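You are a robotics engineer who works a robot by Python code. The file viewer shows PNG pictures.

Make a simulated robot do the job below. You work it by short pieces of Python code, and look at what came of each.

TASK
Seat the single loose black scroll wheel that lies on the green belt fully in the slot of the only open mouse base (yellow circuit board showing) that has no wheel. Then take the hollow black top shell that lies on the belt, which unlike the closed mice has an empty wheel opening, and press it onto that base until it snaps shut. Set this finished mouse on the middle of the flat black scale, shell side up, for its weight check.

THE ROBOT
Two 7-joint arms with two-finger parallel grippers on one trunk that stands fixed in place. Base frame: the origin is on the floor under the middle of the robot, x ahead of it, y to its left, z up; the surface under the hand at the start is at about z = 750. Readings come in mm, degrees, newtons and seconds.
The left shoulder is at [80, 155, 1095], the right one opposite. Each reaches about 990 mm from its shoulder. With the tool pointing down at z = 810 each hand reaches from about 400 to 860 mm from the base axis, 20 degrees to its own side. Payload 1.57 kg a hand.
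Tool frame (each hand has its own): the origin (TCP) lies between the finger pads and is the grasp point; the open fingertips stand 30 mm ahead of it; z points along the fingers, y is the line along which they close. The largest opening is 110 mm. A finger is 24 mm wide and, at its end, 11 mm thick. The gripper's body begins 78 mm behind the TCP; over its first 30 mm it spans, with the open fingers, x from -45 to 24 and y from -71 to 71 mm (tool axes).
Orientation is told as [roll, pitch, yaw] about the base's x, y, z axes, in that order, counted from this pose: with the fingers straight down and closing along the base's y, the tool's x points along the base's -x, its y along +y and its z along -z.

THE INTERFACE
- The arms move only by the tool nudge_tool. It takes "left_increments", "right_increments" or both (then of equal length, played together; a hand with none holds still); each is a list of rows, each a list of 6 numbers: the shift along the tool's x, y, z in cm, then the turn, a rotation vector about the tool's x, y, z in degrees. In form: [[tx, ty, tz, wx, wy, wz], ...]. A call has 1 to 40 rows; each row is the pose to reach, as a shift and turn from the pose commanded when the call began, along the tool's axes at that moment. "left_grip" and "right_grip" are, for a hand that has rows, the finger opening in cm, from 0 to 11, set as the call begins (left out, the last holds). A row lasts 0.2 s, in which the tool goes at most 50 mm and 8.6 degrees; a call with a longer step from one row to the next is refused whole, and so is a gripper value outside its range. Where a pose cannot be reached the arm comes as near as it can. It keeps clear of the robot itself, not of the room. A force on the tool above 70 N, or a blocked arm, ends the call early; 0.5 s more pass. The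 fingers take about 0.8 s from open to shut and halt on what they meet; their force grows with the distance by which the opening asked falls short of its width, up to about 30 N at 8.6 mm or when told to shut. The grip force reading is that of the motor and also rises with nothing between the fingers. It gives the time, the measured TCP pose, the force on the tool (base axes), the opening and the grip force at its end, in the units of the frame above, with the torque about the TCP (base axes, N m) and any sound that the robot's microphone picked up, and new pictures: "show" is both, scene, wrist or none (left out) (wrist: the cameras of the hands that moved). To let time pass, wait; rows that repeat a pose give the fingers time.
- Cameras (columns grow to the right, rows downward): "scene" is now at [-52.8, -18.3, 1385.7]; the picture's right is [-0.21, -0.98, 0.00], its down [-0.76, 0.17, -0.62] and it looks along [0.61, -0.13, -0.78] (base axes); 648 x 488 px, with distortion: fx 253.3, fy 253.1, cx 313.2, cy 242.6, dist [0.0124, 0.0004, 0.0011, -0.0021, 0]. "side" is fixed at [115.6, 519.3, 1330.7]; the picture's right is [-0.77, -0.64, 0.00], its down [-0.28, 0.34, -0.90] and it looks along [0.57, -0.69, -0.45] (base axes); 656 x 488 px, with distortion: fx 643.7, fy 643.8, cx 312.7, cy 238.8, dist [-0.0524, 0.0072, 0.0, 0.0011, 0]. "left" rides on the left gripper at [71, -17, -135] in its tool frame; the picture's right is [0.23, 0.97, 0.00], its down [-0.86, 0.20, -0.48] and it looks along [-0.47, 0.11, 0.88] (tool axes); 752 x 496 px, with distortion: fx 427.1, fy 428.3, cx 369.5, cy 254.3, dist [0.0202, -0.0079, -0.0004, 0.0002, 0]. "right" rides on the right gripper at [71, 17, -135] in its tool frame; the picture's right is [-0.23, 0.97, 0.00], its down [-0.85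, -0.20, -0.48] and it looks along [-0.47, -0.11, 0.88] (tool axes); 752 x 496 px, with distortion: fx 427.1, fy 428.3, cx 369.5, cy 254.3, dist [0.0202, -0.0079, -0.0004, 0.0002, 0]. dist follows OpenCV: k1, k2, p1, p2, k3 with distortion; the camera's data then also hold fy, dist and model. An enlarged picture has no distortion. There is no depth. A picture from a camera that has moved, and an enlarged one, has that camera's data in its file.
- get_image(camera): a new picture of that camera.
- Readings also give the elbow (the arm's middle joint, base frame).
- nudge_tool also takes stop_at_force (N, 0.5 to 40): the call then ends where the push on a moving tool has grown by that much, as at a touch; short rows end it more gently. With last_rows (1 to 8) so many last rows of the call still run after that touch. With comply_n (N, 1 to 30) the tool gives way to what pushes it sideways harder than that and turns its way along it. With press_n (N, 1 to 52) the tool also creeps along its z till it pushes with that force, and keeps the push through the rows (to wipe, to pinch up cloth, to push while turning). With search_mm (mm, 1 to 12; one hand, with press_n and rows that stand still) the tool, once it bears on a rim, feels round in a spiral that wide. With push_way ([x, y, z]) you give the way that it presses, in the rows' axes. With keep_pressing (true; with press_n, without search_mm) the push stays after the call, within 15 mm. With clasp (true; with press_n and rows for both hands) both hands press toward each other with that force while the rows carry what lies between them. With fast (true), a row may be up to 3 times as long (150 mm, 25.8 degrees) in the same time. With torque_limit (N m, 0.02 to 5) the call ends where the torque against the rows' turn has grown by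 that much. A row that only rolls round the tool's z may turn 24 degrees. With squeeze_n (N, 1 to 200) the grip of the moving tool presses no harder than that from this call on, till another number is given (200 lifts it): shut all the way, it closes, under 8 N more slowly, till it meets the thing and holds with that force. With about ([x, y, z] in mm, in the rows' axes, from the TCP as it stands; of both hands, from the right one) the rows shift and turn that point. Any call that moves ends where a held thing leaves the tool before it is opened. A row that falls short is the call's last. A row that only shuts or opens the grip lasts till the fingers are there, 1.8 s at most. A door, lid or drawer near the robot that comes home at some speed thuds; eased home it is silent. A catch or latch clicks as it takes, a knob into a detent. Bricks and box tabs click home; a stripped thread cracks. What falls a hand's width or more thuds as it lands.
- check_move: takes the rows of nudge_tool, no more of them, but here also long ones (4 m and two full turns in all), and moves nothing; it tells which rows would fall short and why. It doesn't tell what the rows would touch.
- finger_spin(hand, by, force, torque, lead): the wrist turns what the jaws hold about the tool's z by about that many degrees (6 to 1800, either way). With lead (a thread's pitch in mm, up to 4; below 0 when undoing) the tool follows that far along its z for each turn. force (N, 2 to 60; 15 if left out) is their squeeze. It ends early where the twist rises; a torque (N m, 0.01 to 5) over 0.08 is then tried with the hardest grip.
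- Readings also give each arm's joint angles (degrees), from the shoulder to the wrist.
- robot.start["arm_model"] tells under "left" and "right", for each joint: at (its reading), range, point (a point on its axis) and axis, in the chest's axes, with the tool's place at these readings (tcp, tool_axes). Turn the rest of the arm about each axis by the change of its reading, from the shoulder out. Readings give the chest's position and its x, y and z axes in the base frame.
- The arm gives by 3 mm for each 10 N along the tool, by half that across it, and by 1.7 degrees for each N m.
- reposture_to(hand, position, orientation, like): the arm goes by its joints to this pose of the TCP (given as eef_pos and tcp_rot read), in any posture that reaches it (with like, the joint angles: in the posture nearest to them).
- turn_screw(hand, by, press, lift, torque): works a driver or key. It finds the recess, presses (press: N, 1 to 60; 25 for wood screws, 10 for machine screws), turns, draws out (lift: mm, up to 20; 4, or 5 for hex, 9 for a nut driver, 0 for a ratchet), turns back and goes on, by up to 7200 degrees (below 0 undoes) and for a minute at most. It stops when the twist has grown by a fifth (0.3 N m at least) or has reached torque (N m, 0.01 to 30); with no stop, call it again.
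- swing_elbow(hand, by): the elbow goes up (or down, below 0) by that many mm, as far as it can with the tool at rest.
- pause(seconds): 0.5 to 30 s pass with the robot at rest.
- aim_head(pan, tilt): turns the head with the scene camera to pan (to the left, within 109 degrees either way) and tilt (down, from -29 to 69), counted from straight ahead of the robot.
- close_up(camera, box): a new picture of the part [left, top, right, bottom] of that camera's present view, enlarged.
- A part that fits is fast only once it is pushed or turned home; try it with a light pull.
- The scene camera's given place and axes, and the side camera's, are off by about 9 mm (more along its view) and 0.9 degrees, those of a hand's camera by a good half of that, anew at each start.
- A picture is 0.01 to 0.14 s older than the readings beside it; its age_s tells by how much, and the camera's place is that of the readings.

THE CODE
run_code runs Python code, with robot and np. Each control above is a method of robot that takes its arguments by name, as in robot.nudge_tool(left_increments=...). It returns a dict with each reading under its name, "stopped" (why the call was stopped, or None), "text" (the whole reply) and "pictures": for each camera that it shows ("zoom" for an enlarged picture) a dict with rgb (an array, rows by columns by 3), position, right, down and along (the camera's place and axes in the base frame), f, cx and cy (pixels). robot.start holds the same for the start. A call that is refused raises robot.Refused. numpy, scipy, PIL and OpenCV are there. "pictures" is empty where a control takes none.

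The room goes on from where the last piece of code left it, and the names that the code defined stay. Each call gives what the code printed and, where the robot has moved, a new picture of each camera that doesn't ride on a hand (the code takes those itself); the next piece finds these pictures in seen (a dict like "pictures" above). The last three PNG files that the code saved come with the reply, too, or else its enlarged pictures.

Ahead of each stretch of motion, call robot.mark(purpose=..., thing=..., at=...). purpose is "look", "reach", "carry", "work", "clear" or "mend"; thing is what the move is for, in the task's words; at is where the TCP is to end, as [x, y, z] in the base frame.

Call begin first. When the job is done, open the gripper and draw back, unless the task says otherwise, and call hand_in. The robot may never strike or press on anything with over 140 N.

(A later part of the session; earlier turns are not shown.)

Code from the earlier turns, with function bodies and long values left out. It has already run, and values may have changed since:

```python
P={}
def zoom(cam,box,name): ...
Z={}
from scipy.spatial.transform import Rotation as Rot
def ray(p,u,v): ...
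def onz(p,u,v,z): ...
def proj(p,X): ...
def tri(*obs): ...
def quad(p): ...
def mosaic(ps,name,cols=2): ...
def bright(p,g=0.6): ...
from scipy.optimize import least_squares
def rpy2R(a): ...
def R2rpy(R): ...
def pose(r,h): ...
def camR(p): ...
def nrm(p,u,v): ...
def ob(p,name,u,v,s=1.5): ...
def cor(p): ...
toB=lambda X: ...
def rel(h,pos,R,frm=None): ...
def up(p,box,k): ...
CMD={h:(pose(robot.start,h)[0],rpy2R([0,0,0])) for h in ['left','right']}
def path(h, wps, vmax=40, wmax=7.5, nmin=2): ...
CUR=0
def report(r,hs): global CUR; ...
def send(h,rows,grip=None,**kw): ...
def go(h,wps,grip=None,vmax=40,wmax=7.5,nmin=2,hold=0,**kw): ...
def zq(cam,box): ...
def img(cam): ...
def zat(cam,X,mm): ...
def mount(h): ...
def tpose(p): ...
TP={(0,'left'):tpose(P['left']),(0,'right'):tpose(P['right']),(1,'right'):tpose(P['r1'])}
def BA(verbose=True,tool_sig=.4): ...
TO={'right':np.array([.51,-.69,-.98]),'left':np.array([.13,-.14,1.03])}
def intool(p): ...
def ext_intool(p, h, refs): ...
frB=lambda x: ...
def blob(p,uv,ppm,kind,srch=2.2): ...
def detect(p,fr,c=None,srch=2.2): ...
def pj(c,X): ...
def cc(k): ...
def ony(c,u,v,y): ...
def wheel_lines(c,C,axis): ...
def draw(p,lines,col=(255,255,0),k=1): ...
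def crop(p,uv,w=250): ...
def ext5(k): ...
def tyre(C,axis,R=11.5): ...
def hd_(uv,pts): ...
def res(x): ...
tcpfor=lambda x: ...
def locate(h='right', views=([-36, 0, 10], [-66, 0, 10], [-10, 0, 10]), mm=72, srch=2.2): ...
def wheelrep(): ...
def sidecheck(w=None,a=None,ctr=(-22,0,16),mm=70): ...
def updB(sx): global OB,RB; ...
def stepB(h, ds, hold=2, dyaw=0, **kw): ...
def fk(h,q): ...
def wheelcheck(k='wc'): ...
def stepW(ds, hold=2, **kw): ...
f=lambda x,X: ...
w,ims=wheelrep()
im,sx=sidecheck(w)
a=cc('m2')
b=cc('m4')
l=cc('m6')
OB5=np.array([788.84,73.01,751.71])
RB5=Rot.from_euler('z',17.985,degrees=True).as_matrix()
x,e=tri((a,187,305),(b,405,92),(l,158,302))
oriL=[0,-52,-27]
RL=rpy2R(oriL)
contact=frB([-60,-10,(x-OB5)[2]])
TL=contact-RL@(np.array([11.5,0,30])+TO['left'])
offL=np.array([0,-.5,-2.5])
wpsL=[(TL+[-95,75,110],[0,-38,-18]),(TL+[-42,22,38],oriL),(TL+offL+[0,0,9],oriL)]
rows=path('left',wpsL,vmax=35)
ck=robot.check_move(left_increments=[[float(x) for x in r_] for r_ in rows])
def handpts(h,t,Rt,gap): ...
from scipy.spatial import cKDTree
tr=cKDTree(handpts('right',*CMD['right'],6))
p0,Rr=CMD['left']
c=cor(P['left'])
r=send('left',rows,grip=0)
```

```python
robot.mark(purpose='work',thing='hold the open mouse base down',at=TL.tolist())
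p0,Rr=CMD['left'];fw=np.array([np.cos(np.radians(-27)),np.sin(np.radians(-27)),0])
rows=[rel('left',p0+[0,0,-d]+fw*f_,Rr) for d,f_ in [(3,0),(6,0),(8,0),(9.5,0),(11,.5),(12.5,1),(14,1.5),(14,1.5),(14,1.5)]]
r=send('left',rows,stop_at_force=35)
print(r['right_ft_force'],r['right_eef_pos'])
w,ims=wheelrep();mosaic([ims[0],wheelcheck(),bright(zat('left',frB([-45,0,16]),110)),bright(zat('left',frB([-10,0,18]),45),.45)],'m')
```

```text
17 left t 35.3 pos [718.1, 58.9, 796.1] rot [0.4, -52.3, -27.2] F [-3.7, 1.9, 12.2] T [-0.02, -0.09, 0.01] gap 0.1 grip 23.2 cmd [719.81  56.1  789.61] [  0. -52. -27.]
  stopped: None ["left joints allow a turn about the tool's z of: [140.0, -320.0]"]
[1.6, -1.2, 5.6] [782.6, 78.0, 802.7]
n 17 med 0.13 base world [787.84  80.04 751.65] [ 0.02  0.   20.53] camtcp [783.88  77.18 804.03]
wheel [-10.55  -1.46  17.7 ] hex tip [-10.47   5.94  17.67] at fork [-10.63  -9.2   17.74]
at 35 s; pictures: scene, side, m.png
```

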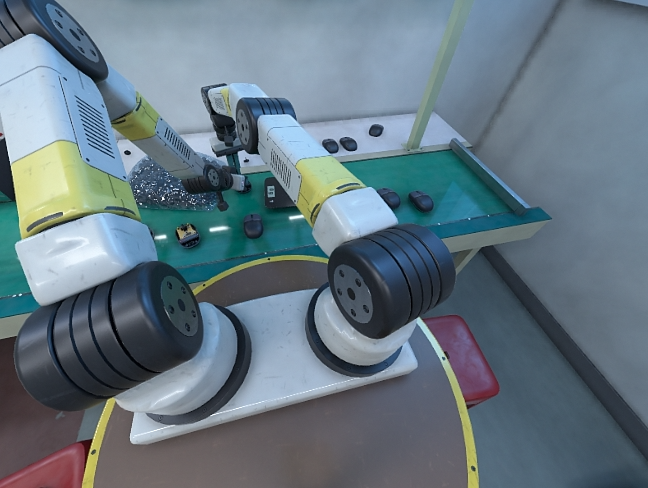

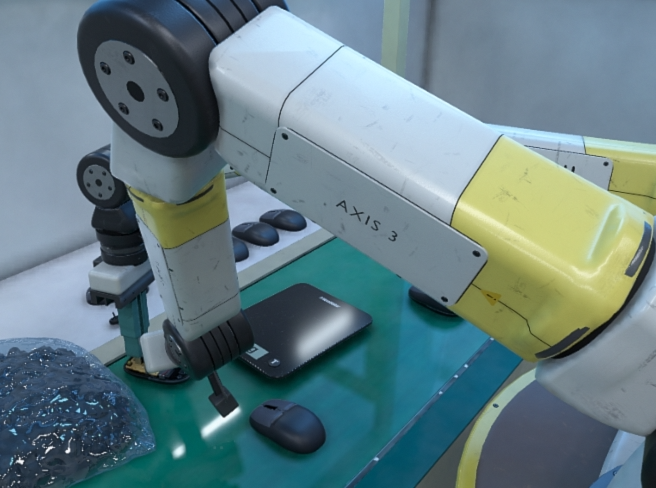

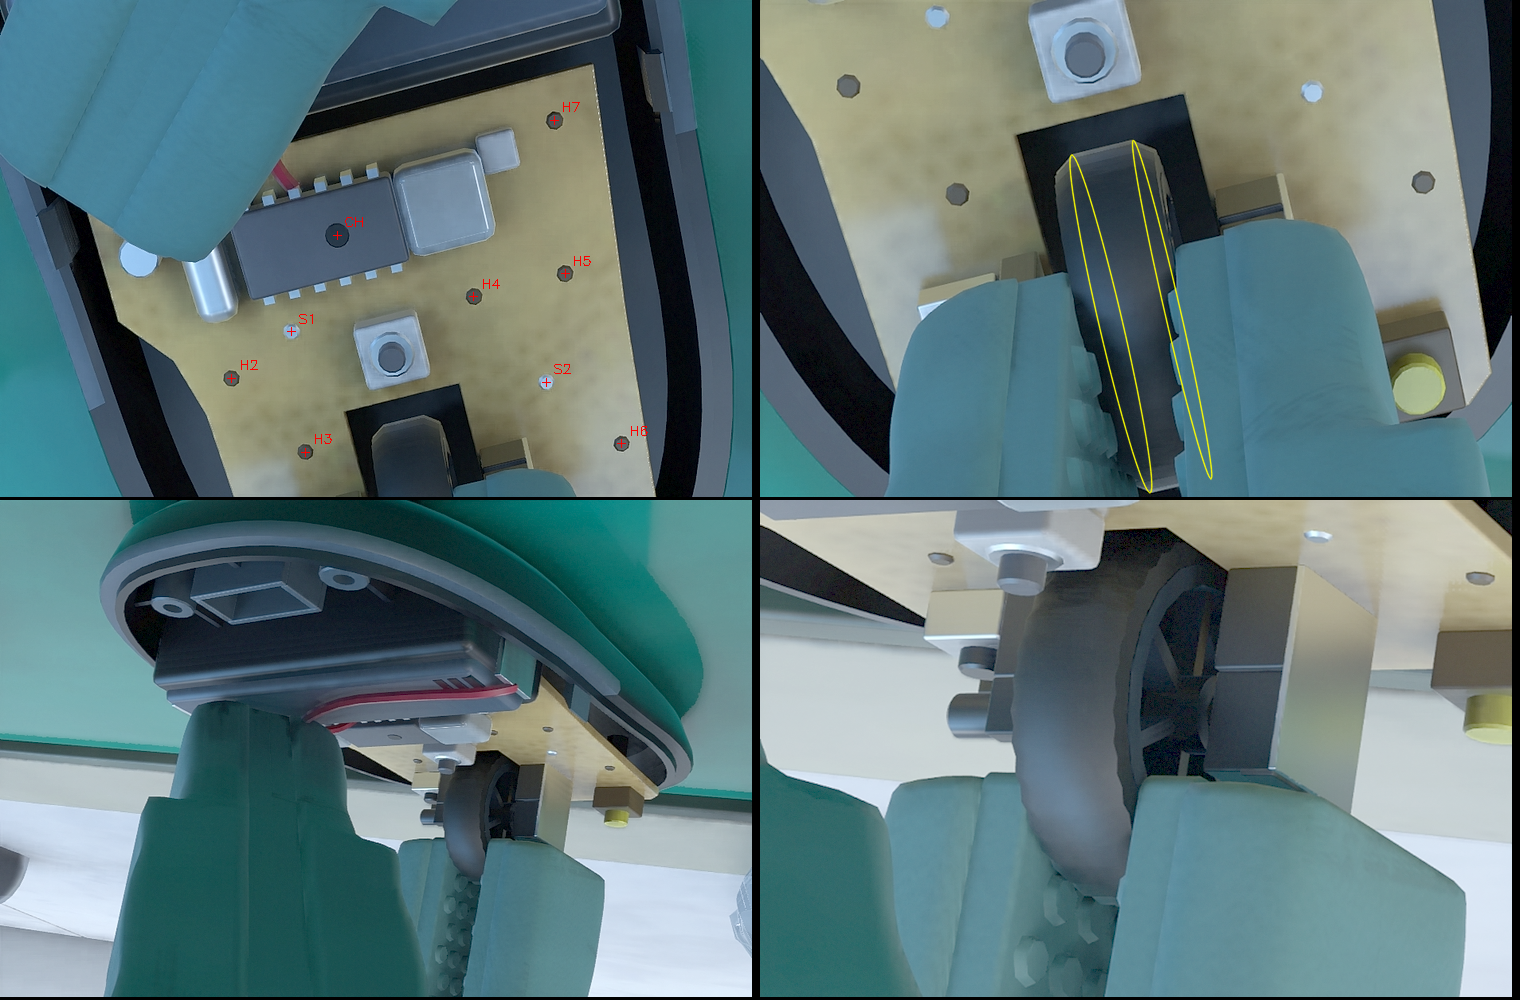

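```python
def send2(rl,rr,gl=None,gr=None,**kw):
    a={'left_increments':[[float(x) for x in r] for r in rl],'right_increments':[[float(x) for x in r] for r in rr]}
    if gl is not None: a['left_grip']=gl
    if gr is not None: a['right_grip']=gr
    r=robot.nudge_tool(**a,**kw)
    for h,rows in [('left',rl),('right',rr)]:
        p0,Rr=CMD[h];l=np.array(rows[-1],float)
        CMD[h]=(p0+Rr@l[:3]*10,Rr@Rot.from_rotvec(l[3:],degrees=True).as_matrix())
        if r['stopped']: CMD[h]=pose(r,h)
    report(r,['left','right']);return r
OB=np.array([787.9,80.0,751.7]);RB=Rot.from_euler('z',20.5,degrees=True).as_matrix()
robot.mark(purpose='work',thing='push the scroll wheel home in the slot, base held down',at=(CMD['right'][0]+RB@np.array([0,3.2,1])).tolist())
pl,Rl=CMD['left'];pr,Rr=CMD['right']
dl=[1.2,2.4,3.5]+[3.5]*7;dr=[(0,.4),(0,.8),(.3,1),(.9,1),(1.5,1),(2.1,1),(2.7,1),(3.2,1),(3.2,1),(3.2,1)]
r=send2([rel('left',pl+[0,0,-d],Rl) for d in dl],[rel('right',pr+RB@np.array([.1,y,z]),Rr) for y,z in dr])
w,ims=wheelrep();mosaic([wheelcheck(),bright(zat('left',frB([-10,0,18]),45),.45)],'m')
```

```text
18 left t 37.4 pos [718.5, 58.9, 795.7] rot [0.5, -52.7, -27.3] F [-5.1, 1.3, 19.7] T [-0.09, -0.14, 0.04] gap 0.1 grip 23.9 cmd [719.81  56.1  786.11] [  0. -52. -27.]
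18 right t 37.4 pos [781.9, 79.1, 802.9] rot [0.7, -0.2, 20.0] F [3.4, -3.4, 2.7] T [-0.11, -0.09, 0.06] gap 5.7 grip 29.7 cmd [782.49  81.15 801.28] [ 1.2   0.01 20.2 ]
  stopped: None ["left joints allow a turn about the tool's z of: [130.0, -320.0]", "right joints allow a turn about the tool's z of: [180.0, -180.0]"]
n 17 med 0.2 base world [787.16  80.92 752.87] [ 0.03 -0.03 21.37] camtcp [782.83  78.   805.29]
wheel [-10.83  -1.37  17.74] hex tip [-10.64   6.03  17.67] at fork [-11.03  -9.2   17.81]
at 37 s; pictures: scene, side, m.png
```

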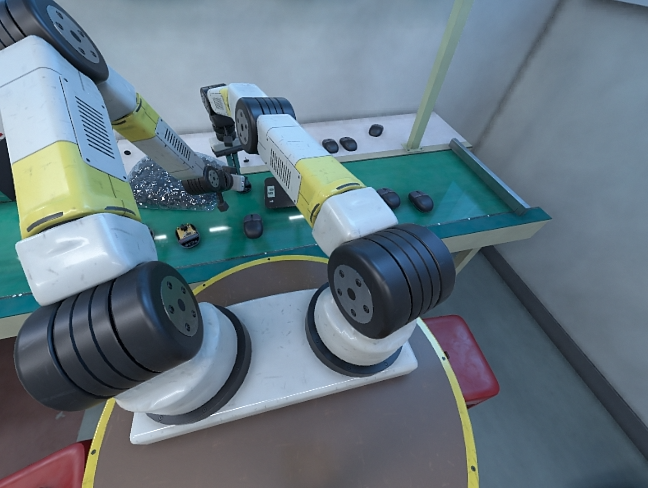

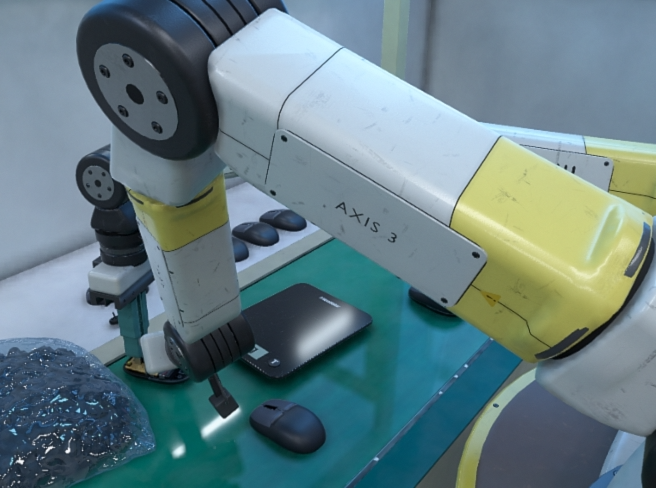

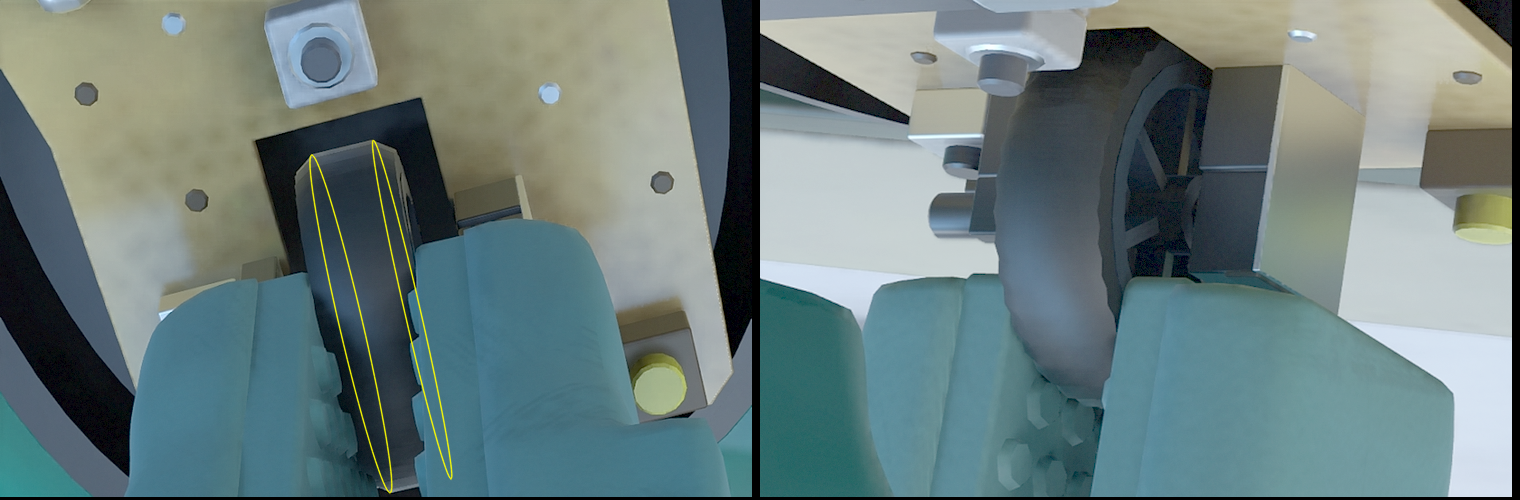

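```python
OB=np.array([787.3,81.0,751.7]);RB=Rot.from_euler('z',21.3,degrees=True).as_matrix()
pl,Rl=CMD['left'];pr,Rr=CMD['right']
dl=[1.4,2.8,4.2]+[4.2]*6;dr=[(.3,0,.4,.4),(.6,0,.8,.8),(.8,.4,1,1.1),(.8,1.2,1,1.1),(.8,2.0,1,1.1),(.8,2.8,1,1.1),(.8,3.5,1,1.1),(.8,3.5,1,1.1),(.8,3.5,1,1.1)]
r=send2([rel('left',pl+[0,0,-d],Rl) for d in dl],[rel('right',pr+RB@np.array(d[:3]),Rot.from_euler('z',d[3],degrees=True).as_matrix()@Rr) for d in dr])
print('F in base',RB.T@np.array(r['right_ft_force']),RB.T@np.array(r['left_ft_force']))
w,ims=wheelrep();mosaic([wheelcheck(),bright(zat('left',frB([-10,0,18]),45),.45)],'m')
```

```text
19 left t 39.3 pos [720.1, 57.3, 794.3] rot [0.6, -53.2, -27.4] F [-4.7, 2.4, 28.0] T [-0.13, -0.31, 0.0] gap 0.1 grip 23.7 cmd [719.81  56.1  781.91] [  0. -52. -27.]
19 right t 39.3 pos [781.7, 81.0, 802.5] rot [0.5, 0.0, 21.1] F [5.8, -5.9, 2.2] T [-0.25, -0.17, 0.06] gap 5.7 grip 30.2 cmd [781.97  84.7  802.28] [ 1.2   0.01 21.3 ]
  stopped: None ["left joints allow a turn about the tool's z of: [130.0, -320.0]", "right joints allow a turn about the tool's z of: [180.0, -180.0]"]
F in base [ 3.26 -7.6   2.2 ] [-3.51  3.94 28.  ]
n 16 med 0.13 base world [786.66  83.61 751.15] [ 0.03 -0.04 22.62] camtcp [782.38  80.9  803.67]
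wheel [-10.8   -1.15  17.85] hex tip [-10.58   6.24  17.76] at fork [-11.04  -9.2   17.94]
at 39 s; pictures: scene, side, m.png
```

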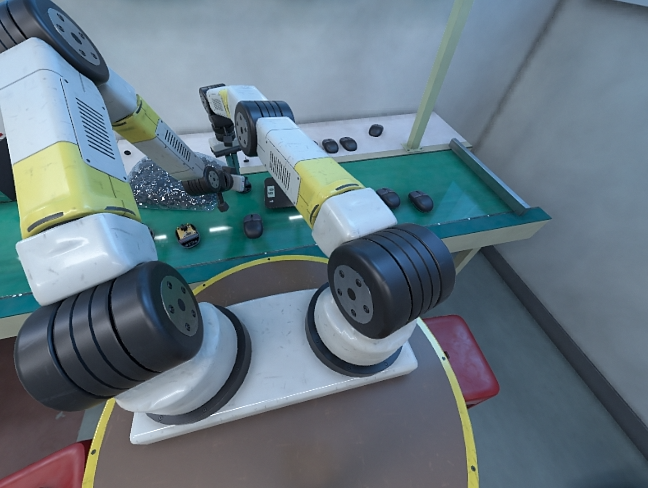

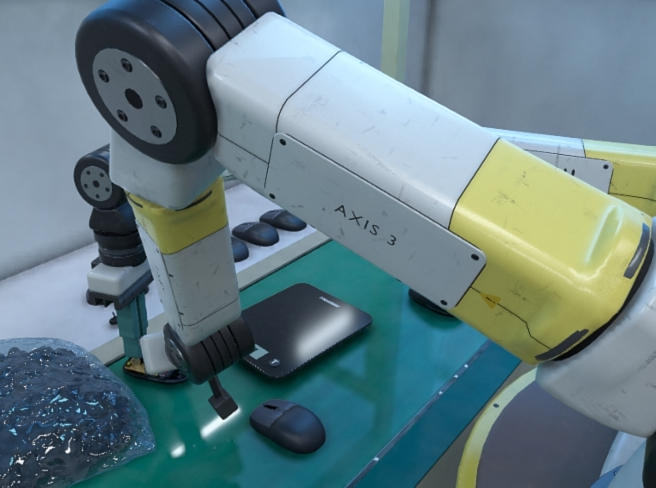

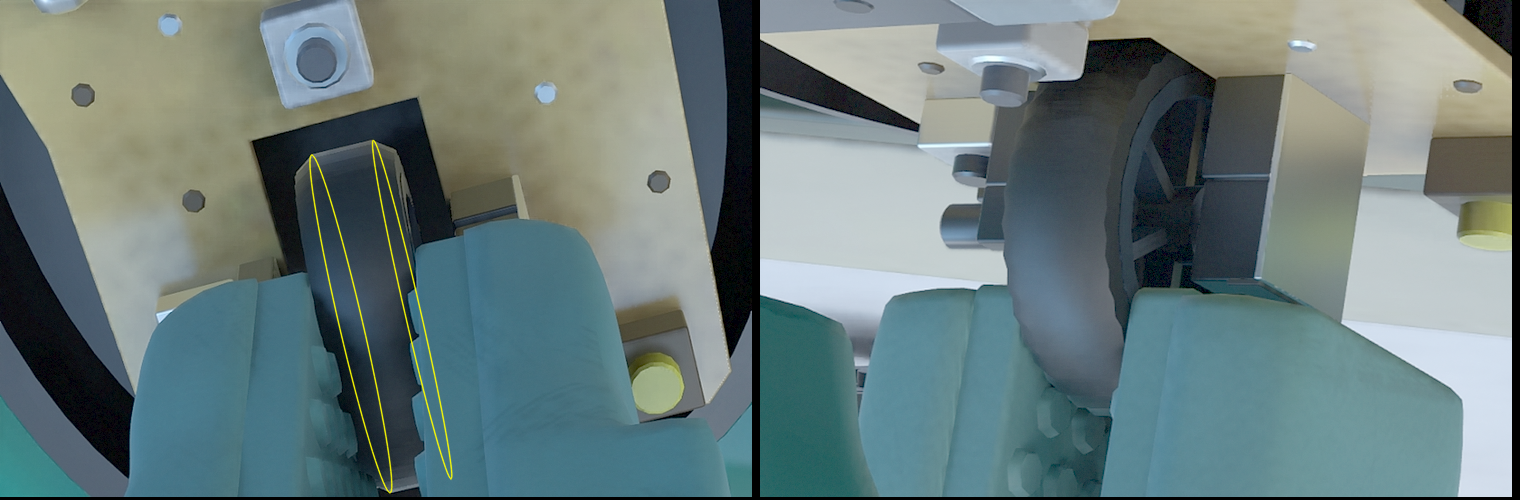

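```python
a=crop(Z['e5'],(490,250),240);b=crop(Z['w3'],(445,212),150);c_=crop(Z['rw2'],(315,215),150);d=zat('left',frB([-10.5,4,17.7]),22)
def stretch(p):
    im=p['rgb'].astype(np.float32);lo,hi=np.percentile(im,[0.5,97]);return (np.clip((im-lo)/(hi-lo),0,1)**.7*255).astype(np.uint8)
ds=[zat('left',frB([-10.5,4,17.7]),22) for i in range(6)];d=dict(ds[0]);d['rgb']=np.mean([x['rgb'].astype(np.float32) for x in ds],0)
mosaic([stretch(a),stretch(b),stretch(c_),(255*np.clip(d['rgb']/90,0,1)**.5).astype(np.uint8)[::-1,::-1]],'m')
```

```text
at 39 s; pictures: m.png
```

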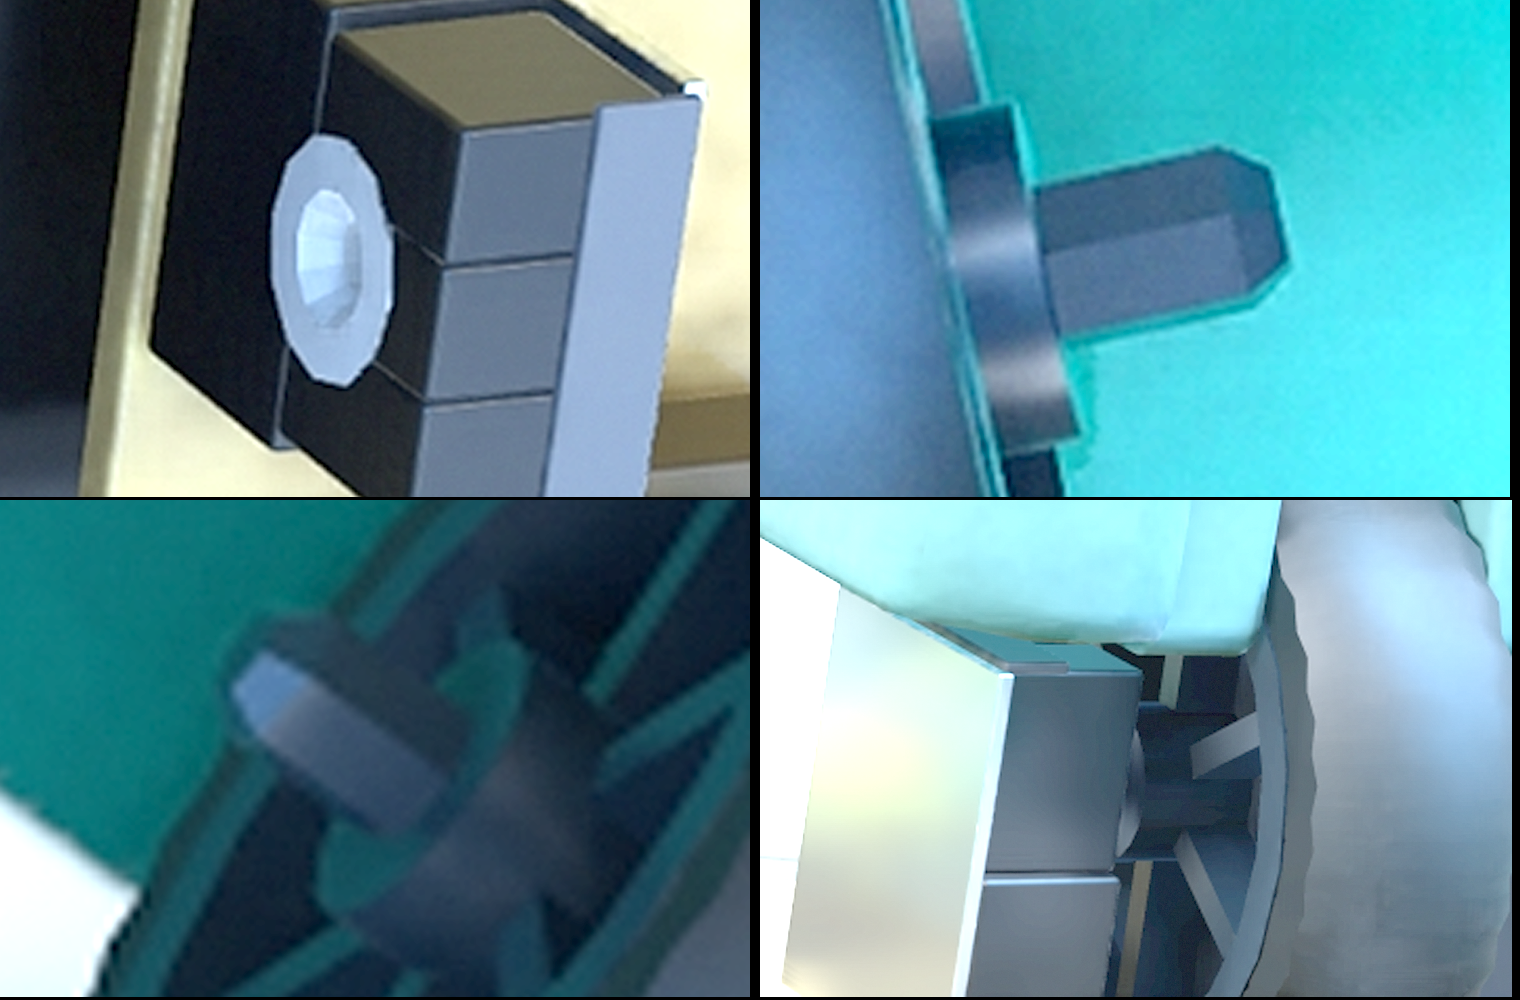

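```python
OB=np.array([786.6,83.2,751.7]);RB=Rot.from_euler('z',22.6,degrees=True).as_matrix()
r=stepW([[.5,0,.3,.2,.5],[1.0,.1,.6,.4,1.0],[1.5,.3,.8,.6,1.5],[1.6,.6,.8,.6,1.5]],hold=3)
print('F in base',RB.T@np.array(r['right_ft_force']),RB.T@np.array(r['right_torque']),RB.T@np.array(r['left_ft_force']))
w,ims=wheelrep();mosaic([wheelcheck(),bright(zat('left',frB([-10,0,18]),45),.45)],'m')
```

```text
20 right t 40.8 pos [779.7, 82.2, 802.2] rot [1.1, 0.3, 22.7] F [0.6, -6.0, 2.3] T [-0.22, 0.01, 0.05] gap 5.7 grip 30.3 cmd [783.33  85.66 803.07] [ 1.8   0.02 22.8 ]
  stopped: None ["right joints allow a turn about the tool's z of: [180.0, -170.0]"]
F in base [-1.75 -5.77  2.3 ] [-0.2   0.09  0.05] [ 0.2  1.  26.4]
n 16 med 0.15 base world [785.83  85.9  751.47] [ 0.03 -0.02 24.25] camtcp [782.01  82.96 803.87]
wheel [-10.73  -1.07  17.75] hex tip [-10.5    6.33  17.74] at fork [-10.97  -9.2   17.77]
at 41 s; pictures: scene, side, m.png
```

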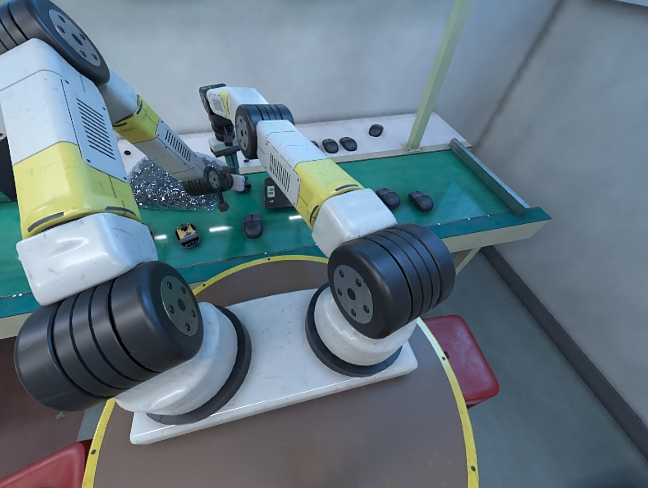

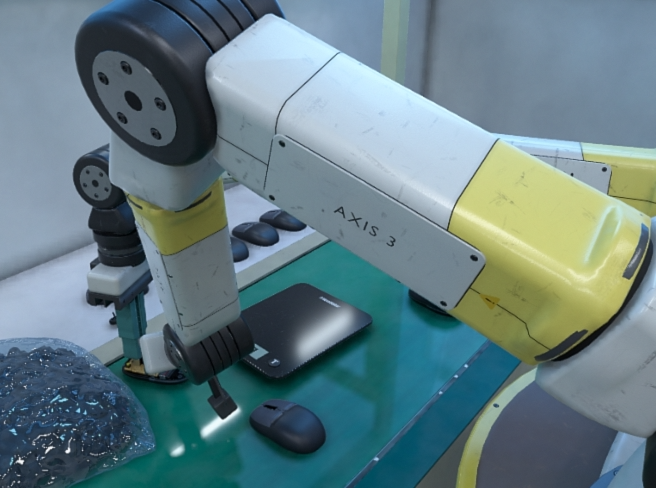

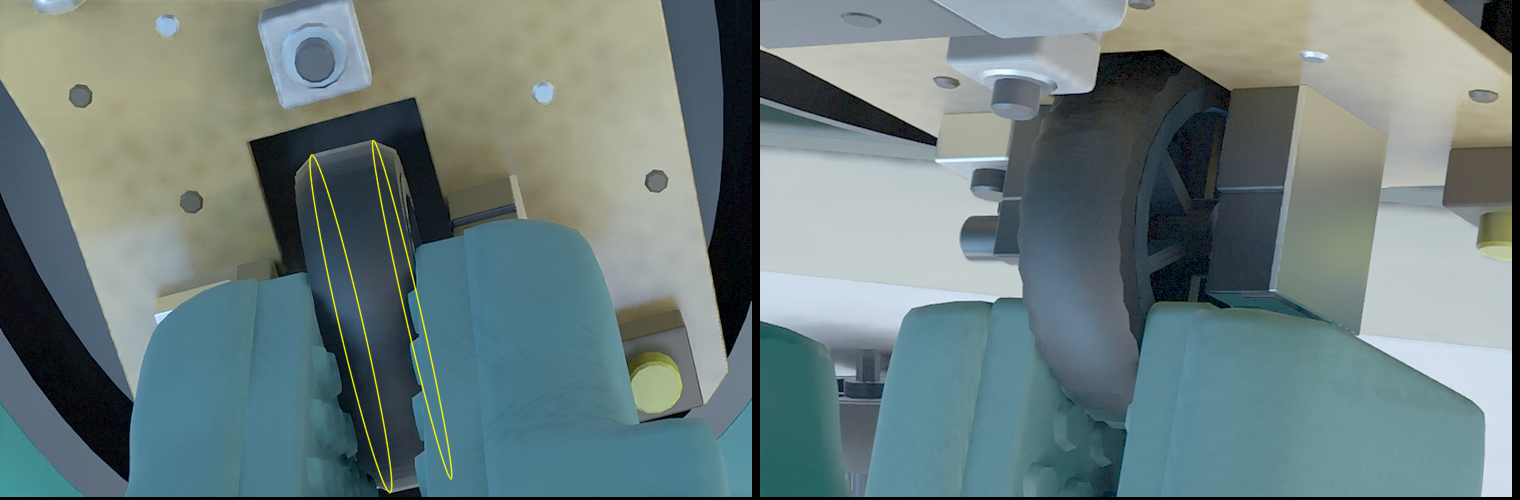

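```python
OB=np.array([785.8,85.7,751.7]);RB=Rot.from_euler('z',24.25,degrees=True).as_matrix()
# height of the small button under the axle end
a=cc('e5');x_=None
for z in (15,15.5): print(z,RB5.T@(onz(a,167,264,OB5[2]+z)-OB5))
ori=[0,0,24.3];Ri=rpy2R(ori);ERR=np.array([-.8,.5,.9])
tipfor=lambda x:frB(np.array(x)-ERR)-Ri@(np.array([0,0,30])+TO['right'])
tgt=tipfor([-14.5,-2.4,16.9]);print(tgt,RB.T@(tgt-CMD['right'][0]))
robot.mark(purpose='work',thing='squeeze the scroll wheel axle home into the encoder',at=tgt.tolist())
pr,Rr=CMD['right']
rows=[rel('right',pr+RB@np.array(d),Rr) for d in [(-.3,-1.5,.3),(-.6,-2.8,.6),(-.6,-3,.8)]]
rows+=[rel('right',tipfor(x),Ri) for x in [(-7,-1.6,24),(-10,-2.2,23.8),(-13,-2.4,22.5),(-14.5,-2.4,20.5),(-14.5,-2.4,18.5),(-14.5,-2.4,17.4),(-14.5,-2.4,16.9),(-14.5,-2.4,16.9)]]
r=send('right',rows,grip=3.3)
def tiprep():
    T_,R_,ims=locate();print('fingertip centre in base',R_.T@(np.array([0,0,30])-T_));return T_,R_,ims
T_,R_,ims=tiprep()
def wheelov(T_,R_,y,yaw=0,h='right'):
    p=zat(h,frB([-10.5,-2,17.7]),45);return draw(p,wheel_lines(intool(p),T_+R_@np.array([-10.55,y,17.7]),R_@np.array([yaw,1,0])))
mosaic([wheelov(T_,R_,-1.07),bright(zat('left',frB([-10,-2,18]),70),.5)],'m')
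```

```text
15 [-10.87 -13.99  15.  ]
15.5 [-11.08 -14.19  15.5 ]
[774.68  78.27 796.72] [-10.92  -3.19  -6.35]
21 right t 43.9 pos [772.8, 78.4, 798.6] rot [0.1, -0.1, 24.3] F [0.6, -0.7, 0.7] T [0.0, 0.04, 0.04] gap 33.7 grip 0.0 cmd [774.68  78.27 796.72] [ 0.   0.  24.3]
  stopped: None ["right joints allow a turn about the tool's z of: [180.0, -180.0]"]
n 15 med 0.27 base world [785.59  84.73 751.59] [ 0.04 -0.   24.46] camtcp [773.77  77.92 798.08]
fingertip centre in base [-14.05  -1.95  17.47]
at 45 s; pictures: scene, side, m.png
```

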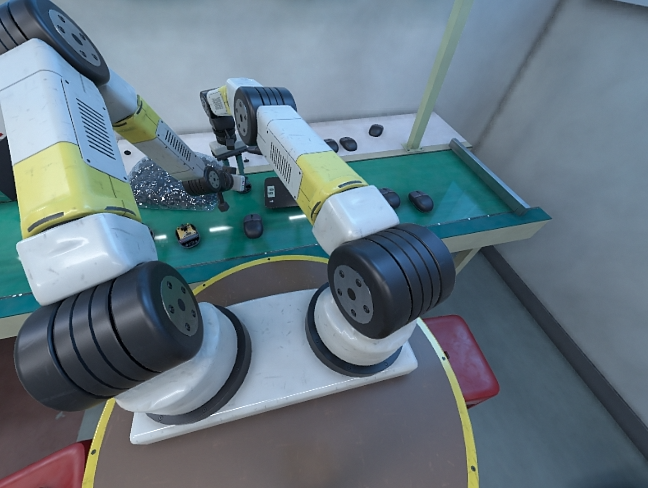

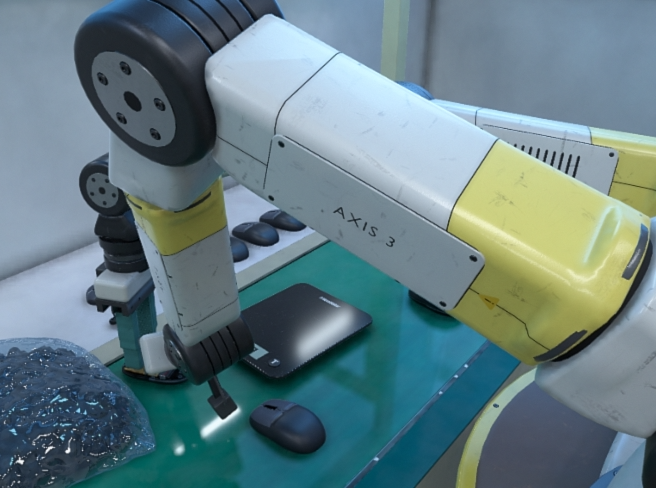

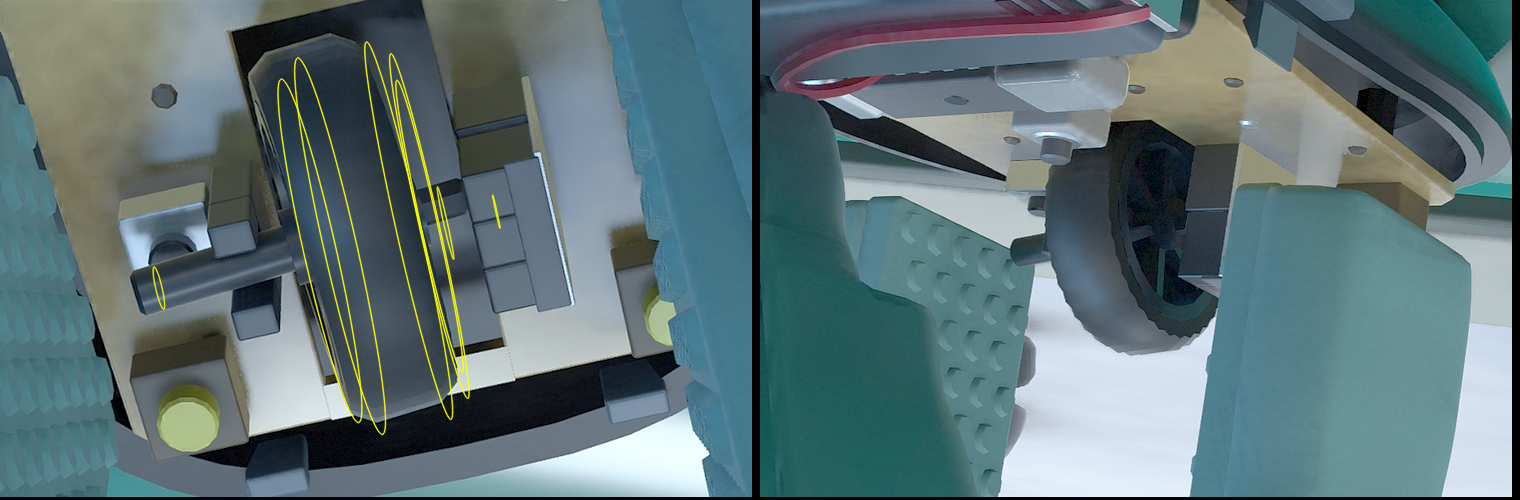

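```python
OB=np.array([785.6,84.9,751.7]);RB=Rot.from_euler('z',24.45,degrees=True).as_matrix()
Z['t1']=zat('right',frB([-10.5,-2,17.7]),45);Z['t2']=zat('left',frB([-10.5,-2,17.7]),45)
def inbase(p,T_,R_):
    c=intool(p);q=dict(c);q['position']=R_.T@(c['position']-T_)
    for k in ['right','down','along']: q[k]=R_.T@c[k]
    return q
TLb,RLb,ims=locate('left',views=([-25,8,10],[-66,0,10]),mm=70,srch=4)
mosaic([bright(Z['t1'],.5),bright(Z['t2'],.45)]+ims,'m')
```

```text
n 8 med 0.31 base world [786.72  86.48 751.42] [ 0.39 -0.36 24.5 ] camtcp [722.31  57.79 795.58]
at 45 s; pictures: m.png
```

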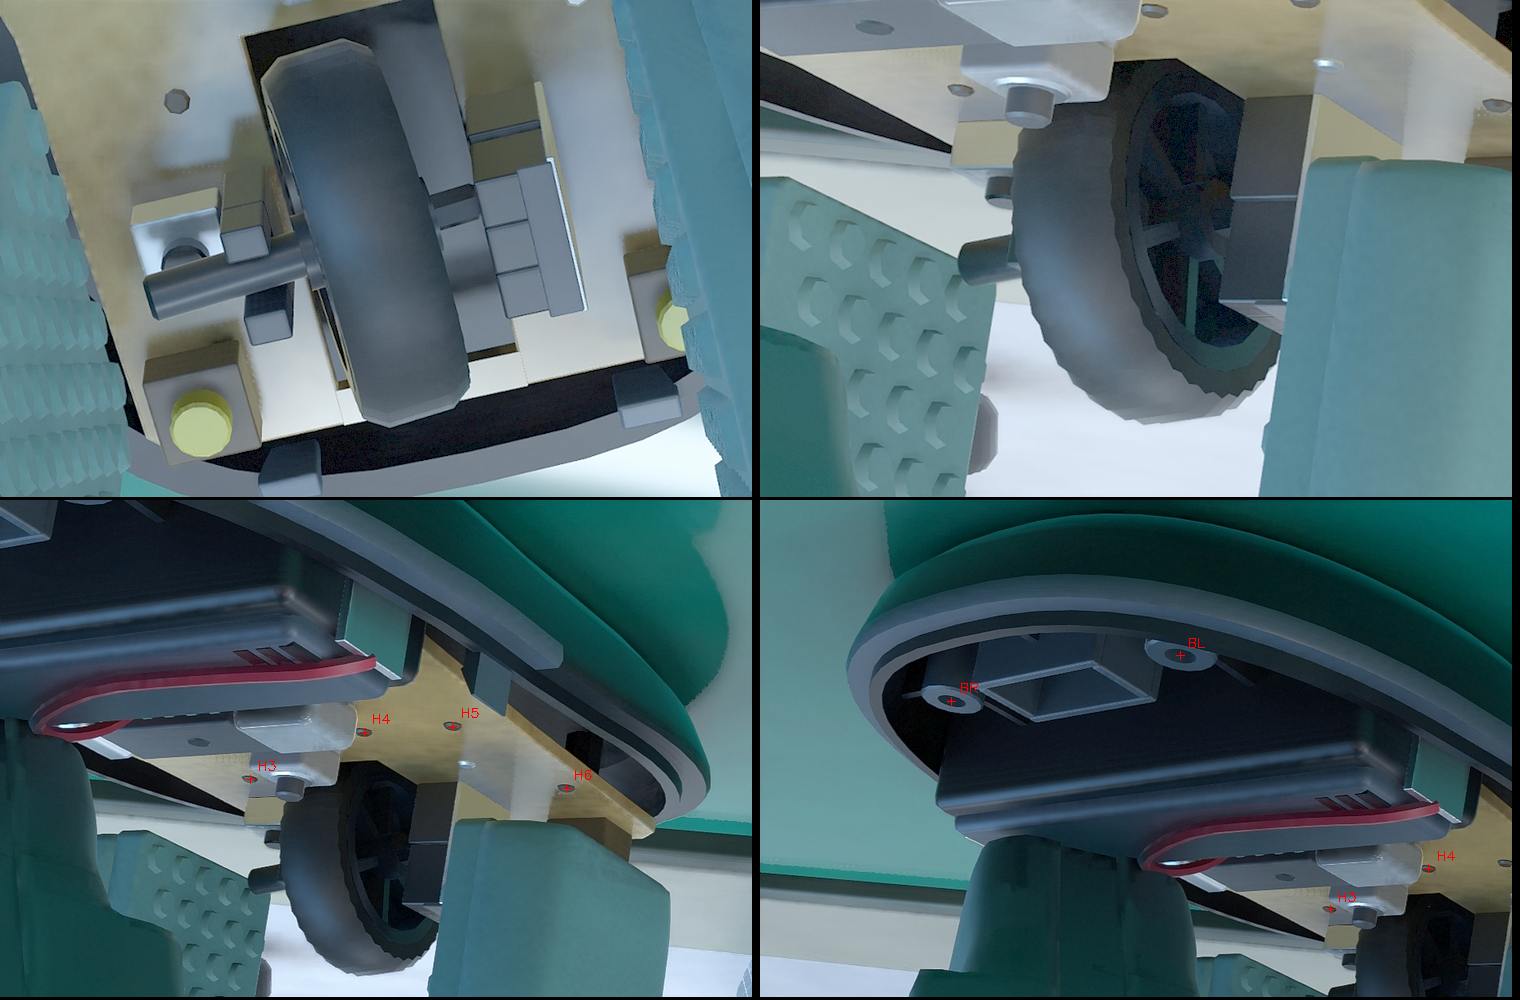

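```python
c1=inbase(Z['t1'],T_,R_);c2=inbase(Z['t2'],TLb,RLb)
def fitwheel(V,x0=(-10.5,-2,17,0,-.1)):
    def res(x):
        out=[];axis=np.array([x[3],1,x[4]]);axis/=np.linalg.norm(axis)
        for c,pts,tip in V:
            out+=list(hd_(pj(c,tyre(x[:3],axis,11.45)),pts)/2)
            if tip: out+=list((pj(c,x[:3]-13.35*axis)[0]-tip)/2)
        return np.array(out)
    s=least_squares(res,x0,loss='soft_l1');axis=np.array([s.x[3],1,s.x[4]]);axis/=np.linalg.norm(axis)
    print('centre',s.x[:3],'yaw,tilt',np.degrees(np.arctan(s.x[3:])),'hex tip',s.x[:3]+7.4*axis,'long tip',s.x[:3]-13.45*axis,s.cost);return s.x[:3],axis
Cw,Aw=fitwheel([(c1,[(262,79),(276,57),(345,39),(368,54),(398,115),(420,175),(452,285),(470,375),(458,405),(390,426),(366,412),(335,340),(288,195)],(151,300)),
 (c2,[(258,140),(252,200),(266,290),(298,355),(350,410),(390,423),(450,413),(500,388)],(205,268))])
mosaic([draw(Z['t1'],wheel_lines(c1,Cw,Aw)),draw(Z['t2'],wheel_lines(c2,Cw,Aw))],'m')
```

```text
centre [-11.08  -2.34  16.55] yaw,tilt [-1.12 -9.46] hex tip [-11.22   4.96  15.33] long tip [-10.82 -15.6   18.76] 8.275491193429387
at 45 s; pictures: m.png
```

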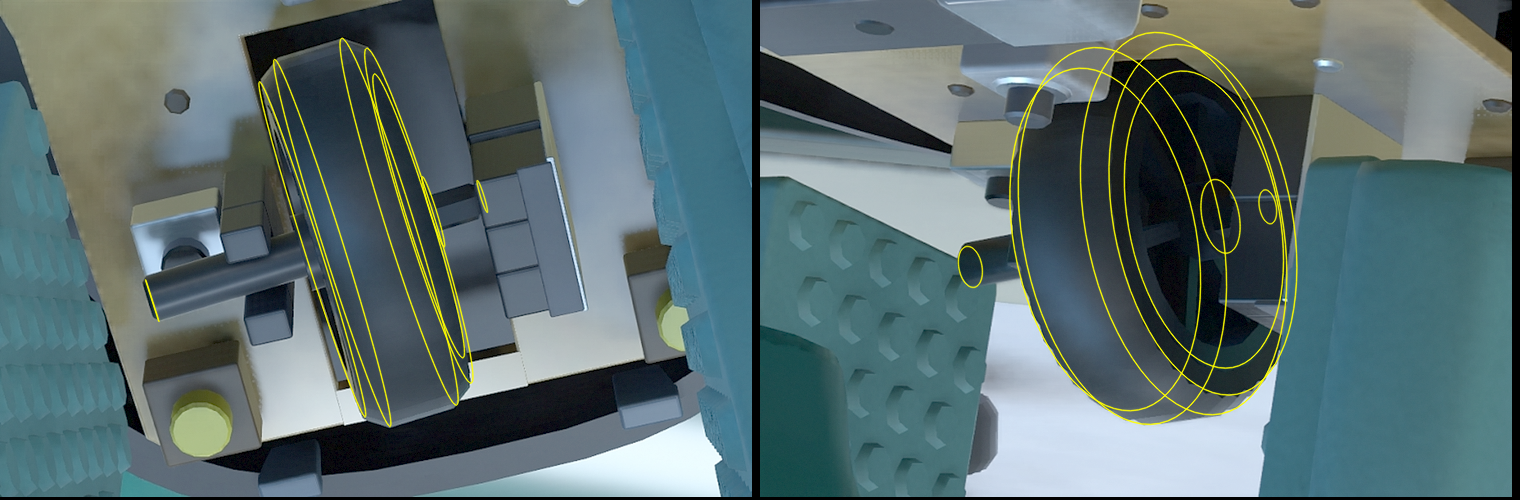

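```python
def tipmove(ds,now,hold=1,**kw):
    # ds rows: [x,y,z,droll,dyaw]: fingertip centre in base frame, given that it is now at 'now'
    p0,Rr=CMD['right'];tp=np.array([0,0,30.]);c0=p0+Rr@tp;rows=[]
    for d in ds:
        Rn=Rot.from_rotvec(RB@np.array([d[3],0,d[4]]),degrees=True).as_matrix()@Rr
        rows.append(rel('right',c0+RB@(np.array(d[:3],float)-now)-Rn@tp,Rn))
    return send('right',rows+[rows[-1]]*hold,**kw)
now=R_.T@(np.array([0,0,30])-T_)
robot.mark(purpose='mend',thing='scroll wheel that slipped out of the encoder',at=(CMD['right'][0]+RB@(np.array([-8,-2.2,23.5])-now)).tolist())
r=tipmove([[-12.5,-2,19.5,-1,0],[-10,-2.1,22,-2,0],[-8,-2.2,23.5,-3,0]],now,grip=2.4)
T_,R_,ims=tiprep()
mosaic([bright(zat('right',frB([-10.5,-2,17.7]),50)),bright(zat('left',frB([-10,-2,18]),60),.5)],'m')
```

```text
22 right t 46.4 pos [778.1, 82.2, 803.9] rot [-3.0, 0.0, 24.4] F [-0.6, 0.0, -0.2] T [0.04, -0.02, -0.02] gap 24.7 grip 0.1 cmd [779.64  81.98 802.7 ] [-3.   -0.01 24.3 ]
  stopped: None ["right joints allow a turn about the tool's z of: [180.0, -180.0]"]
n 15 med 0.16 base world [786.21  85.89 751.2 ] [ 0.03 -0.02 24.49] camtcp [779.49  82.43 803.52]
fingertip centre in base [-7.98 -2.53 23.37]
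at 47 s; pictures: scene, side, m.png
```

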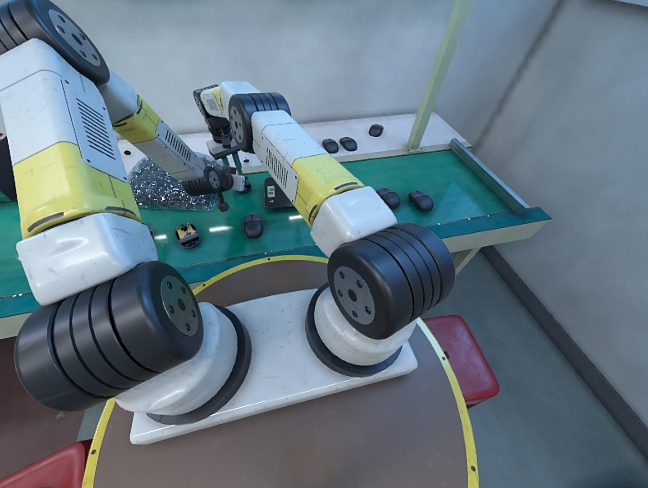

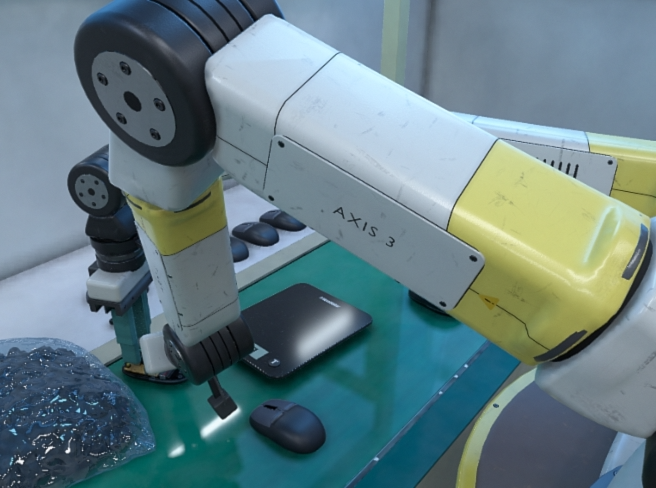

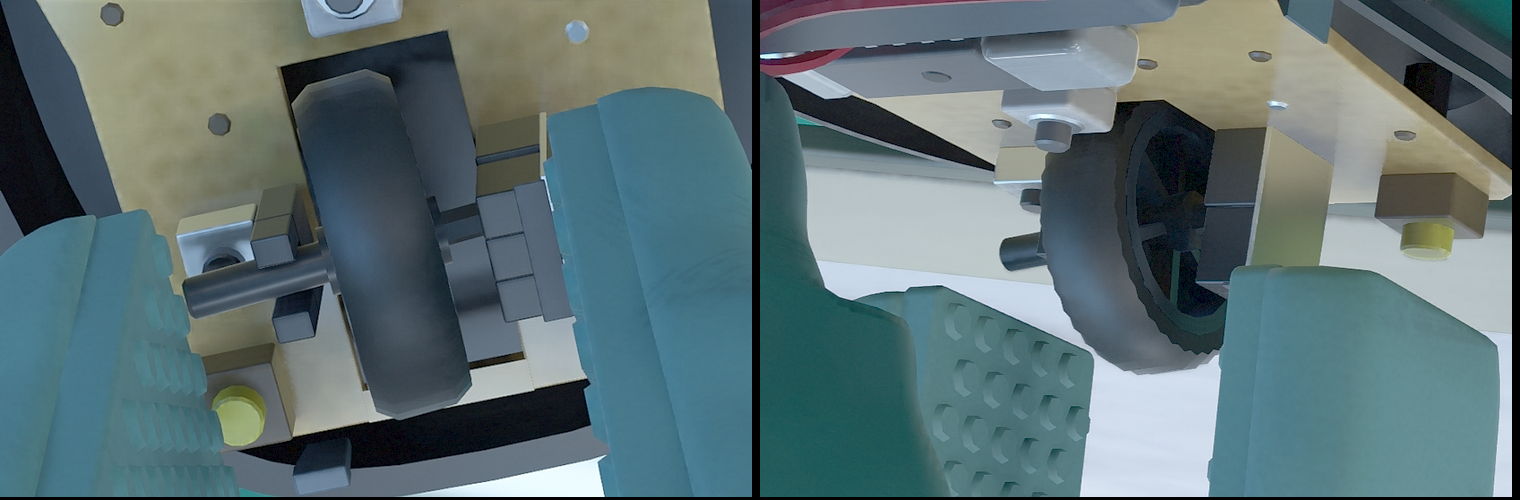

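```python
OB=np.array([785.9,85.5,751.7])
r=send('right',[[0,0,-0.01,0,0,0]]*3,grip=0,squeeze_n=28)
print('F in base',RB.T@np.array(r['right_ft_force']),RB.T@np.array(r['right_torque']),RB.T@np.array(r['left_ft_force']))
T_,R_,ims=tiprep();TLb,RLb,_=locate('left',views=([-25,8,10],[-66,0,10]),mm=70,srch=4)
Z['t1']=zat('right',frB([-10.5,-2,17.7]),45);Z['t2']=zat('left',frB([-10.5,-2,17.7]),45)
mosaic([bright(Z['t1'],.5),bright(Z['t2'],.45)],'m')
```

```text
23 right t 47.8 pos [779.9, 80.8, 803.8] rot [-3.2, 0.1, 24.2] F [2.1, -1.1, 1.1] T [-0.07, -0.06, 0.03] gap 5.4 grip 30.4 cmd [779.64  81.98 802.8 ] [-3.   -0.01 24.3 ]
  stopped: None ["right joints allow a turn about the tool's z of: [180.0, -180.0]"]
F in base [ 1.46 -1.87  1.1 ] [-0.09 -0.03  0.03] [ 0.23  0.99 26.5 ]
n 17 med 0.22 base world [787.33  82.94 750.79] [ 0.07 -0.03 22.85] camtcp [780.37  80.72 803.46]
fingertip centre in base [-7.74 -1.62 23.73]
n 13 med 0.43 base world [788.11  84.81 751.44] [ 0.32 -0.35 22.89] camtcp [722.3   57.8  795.64]
at 48 s; pictures: scene, side, m.png
```

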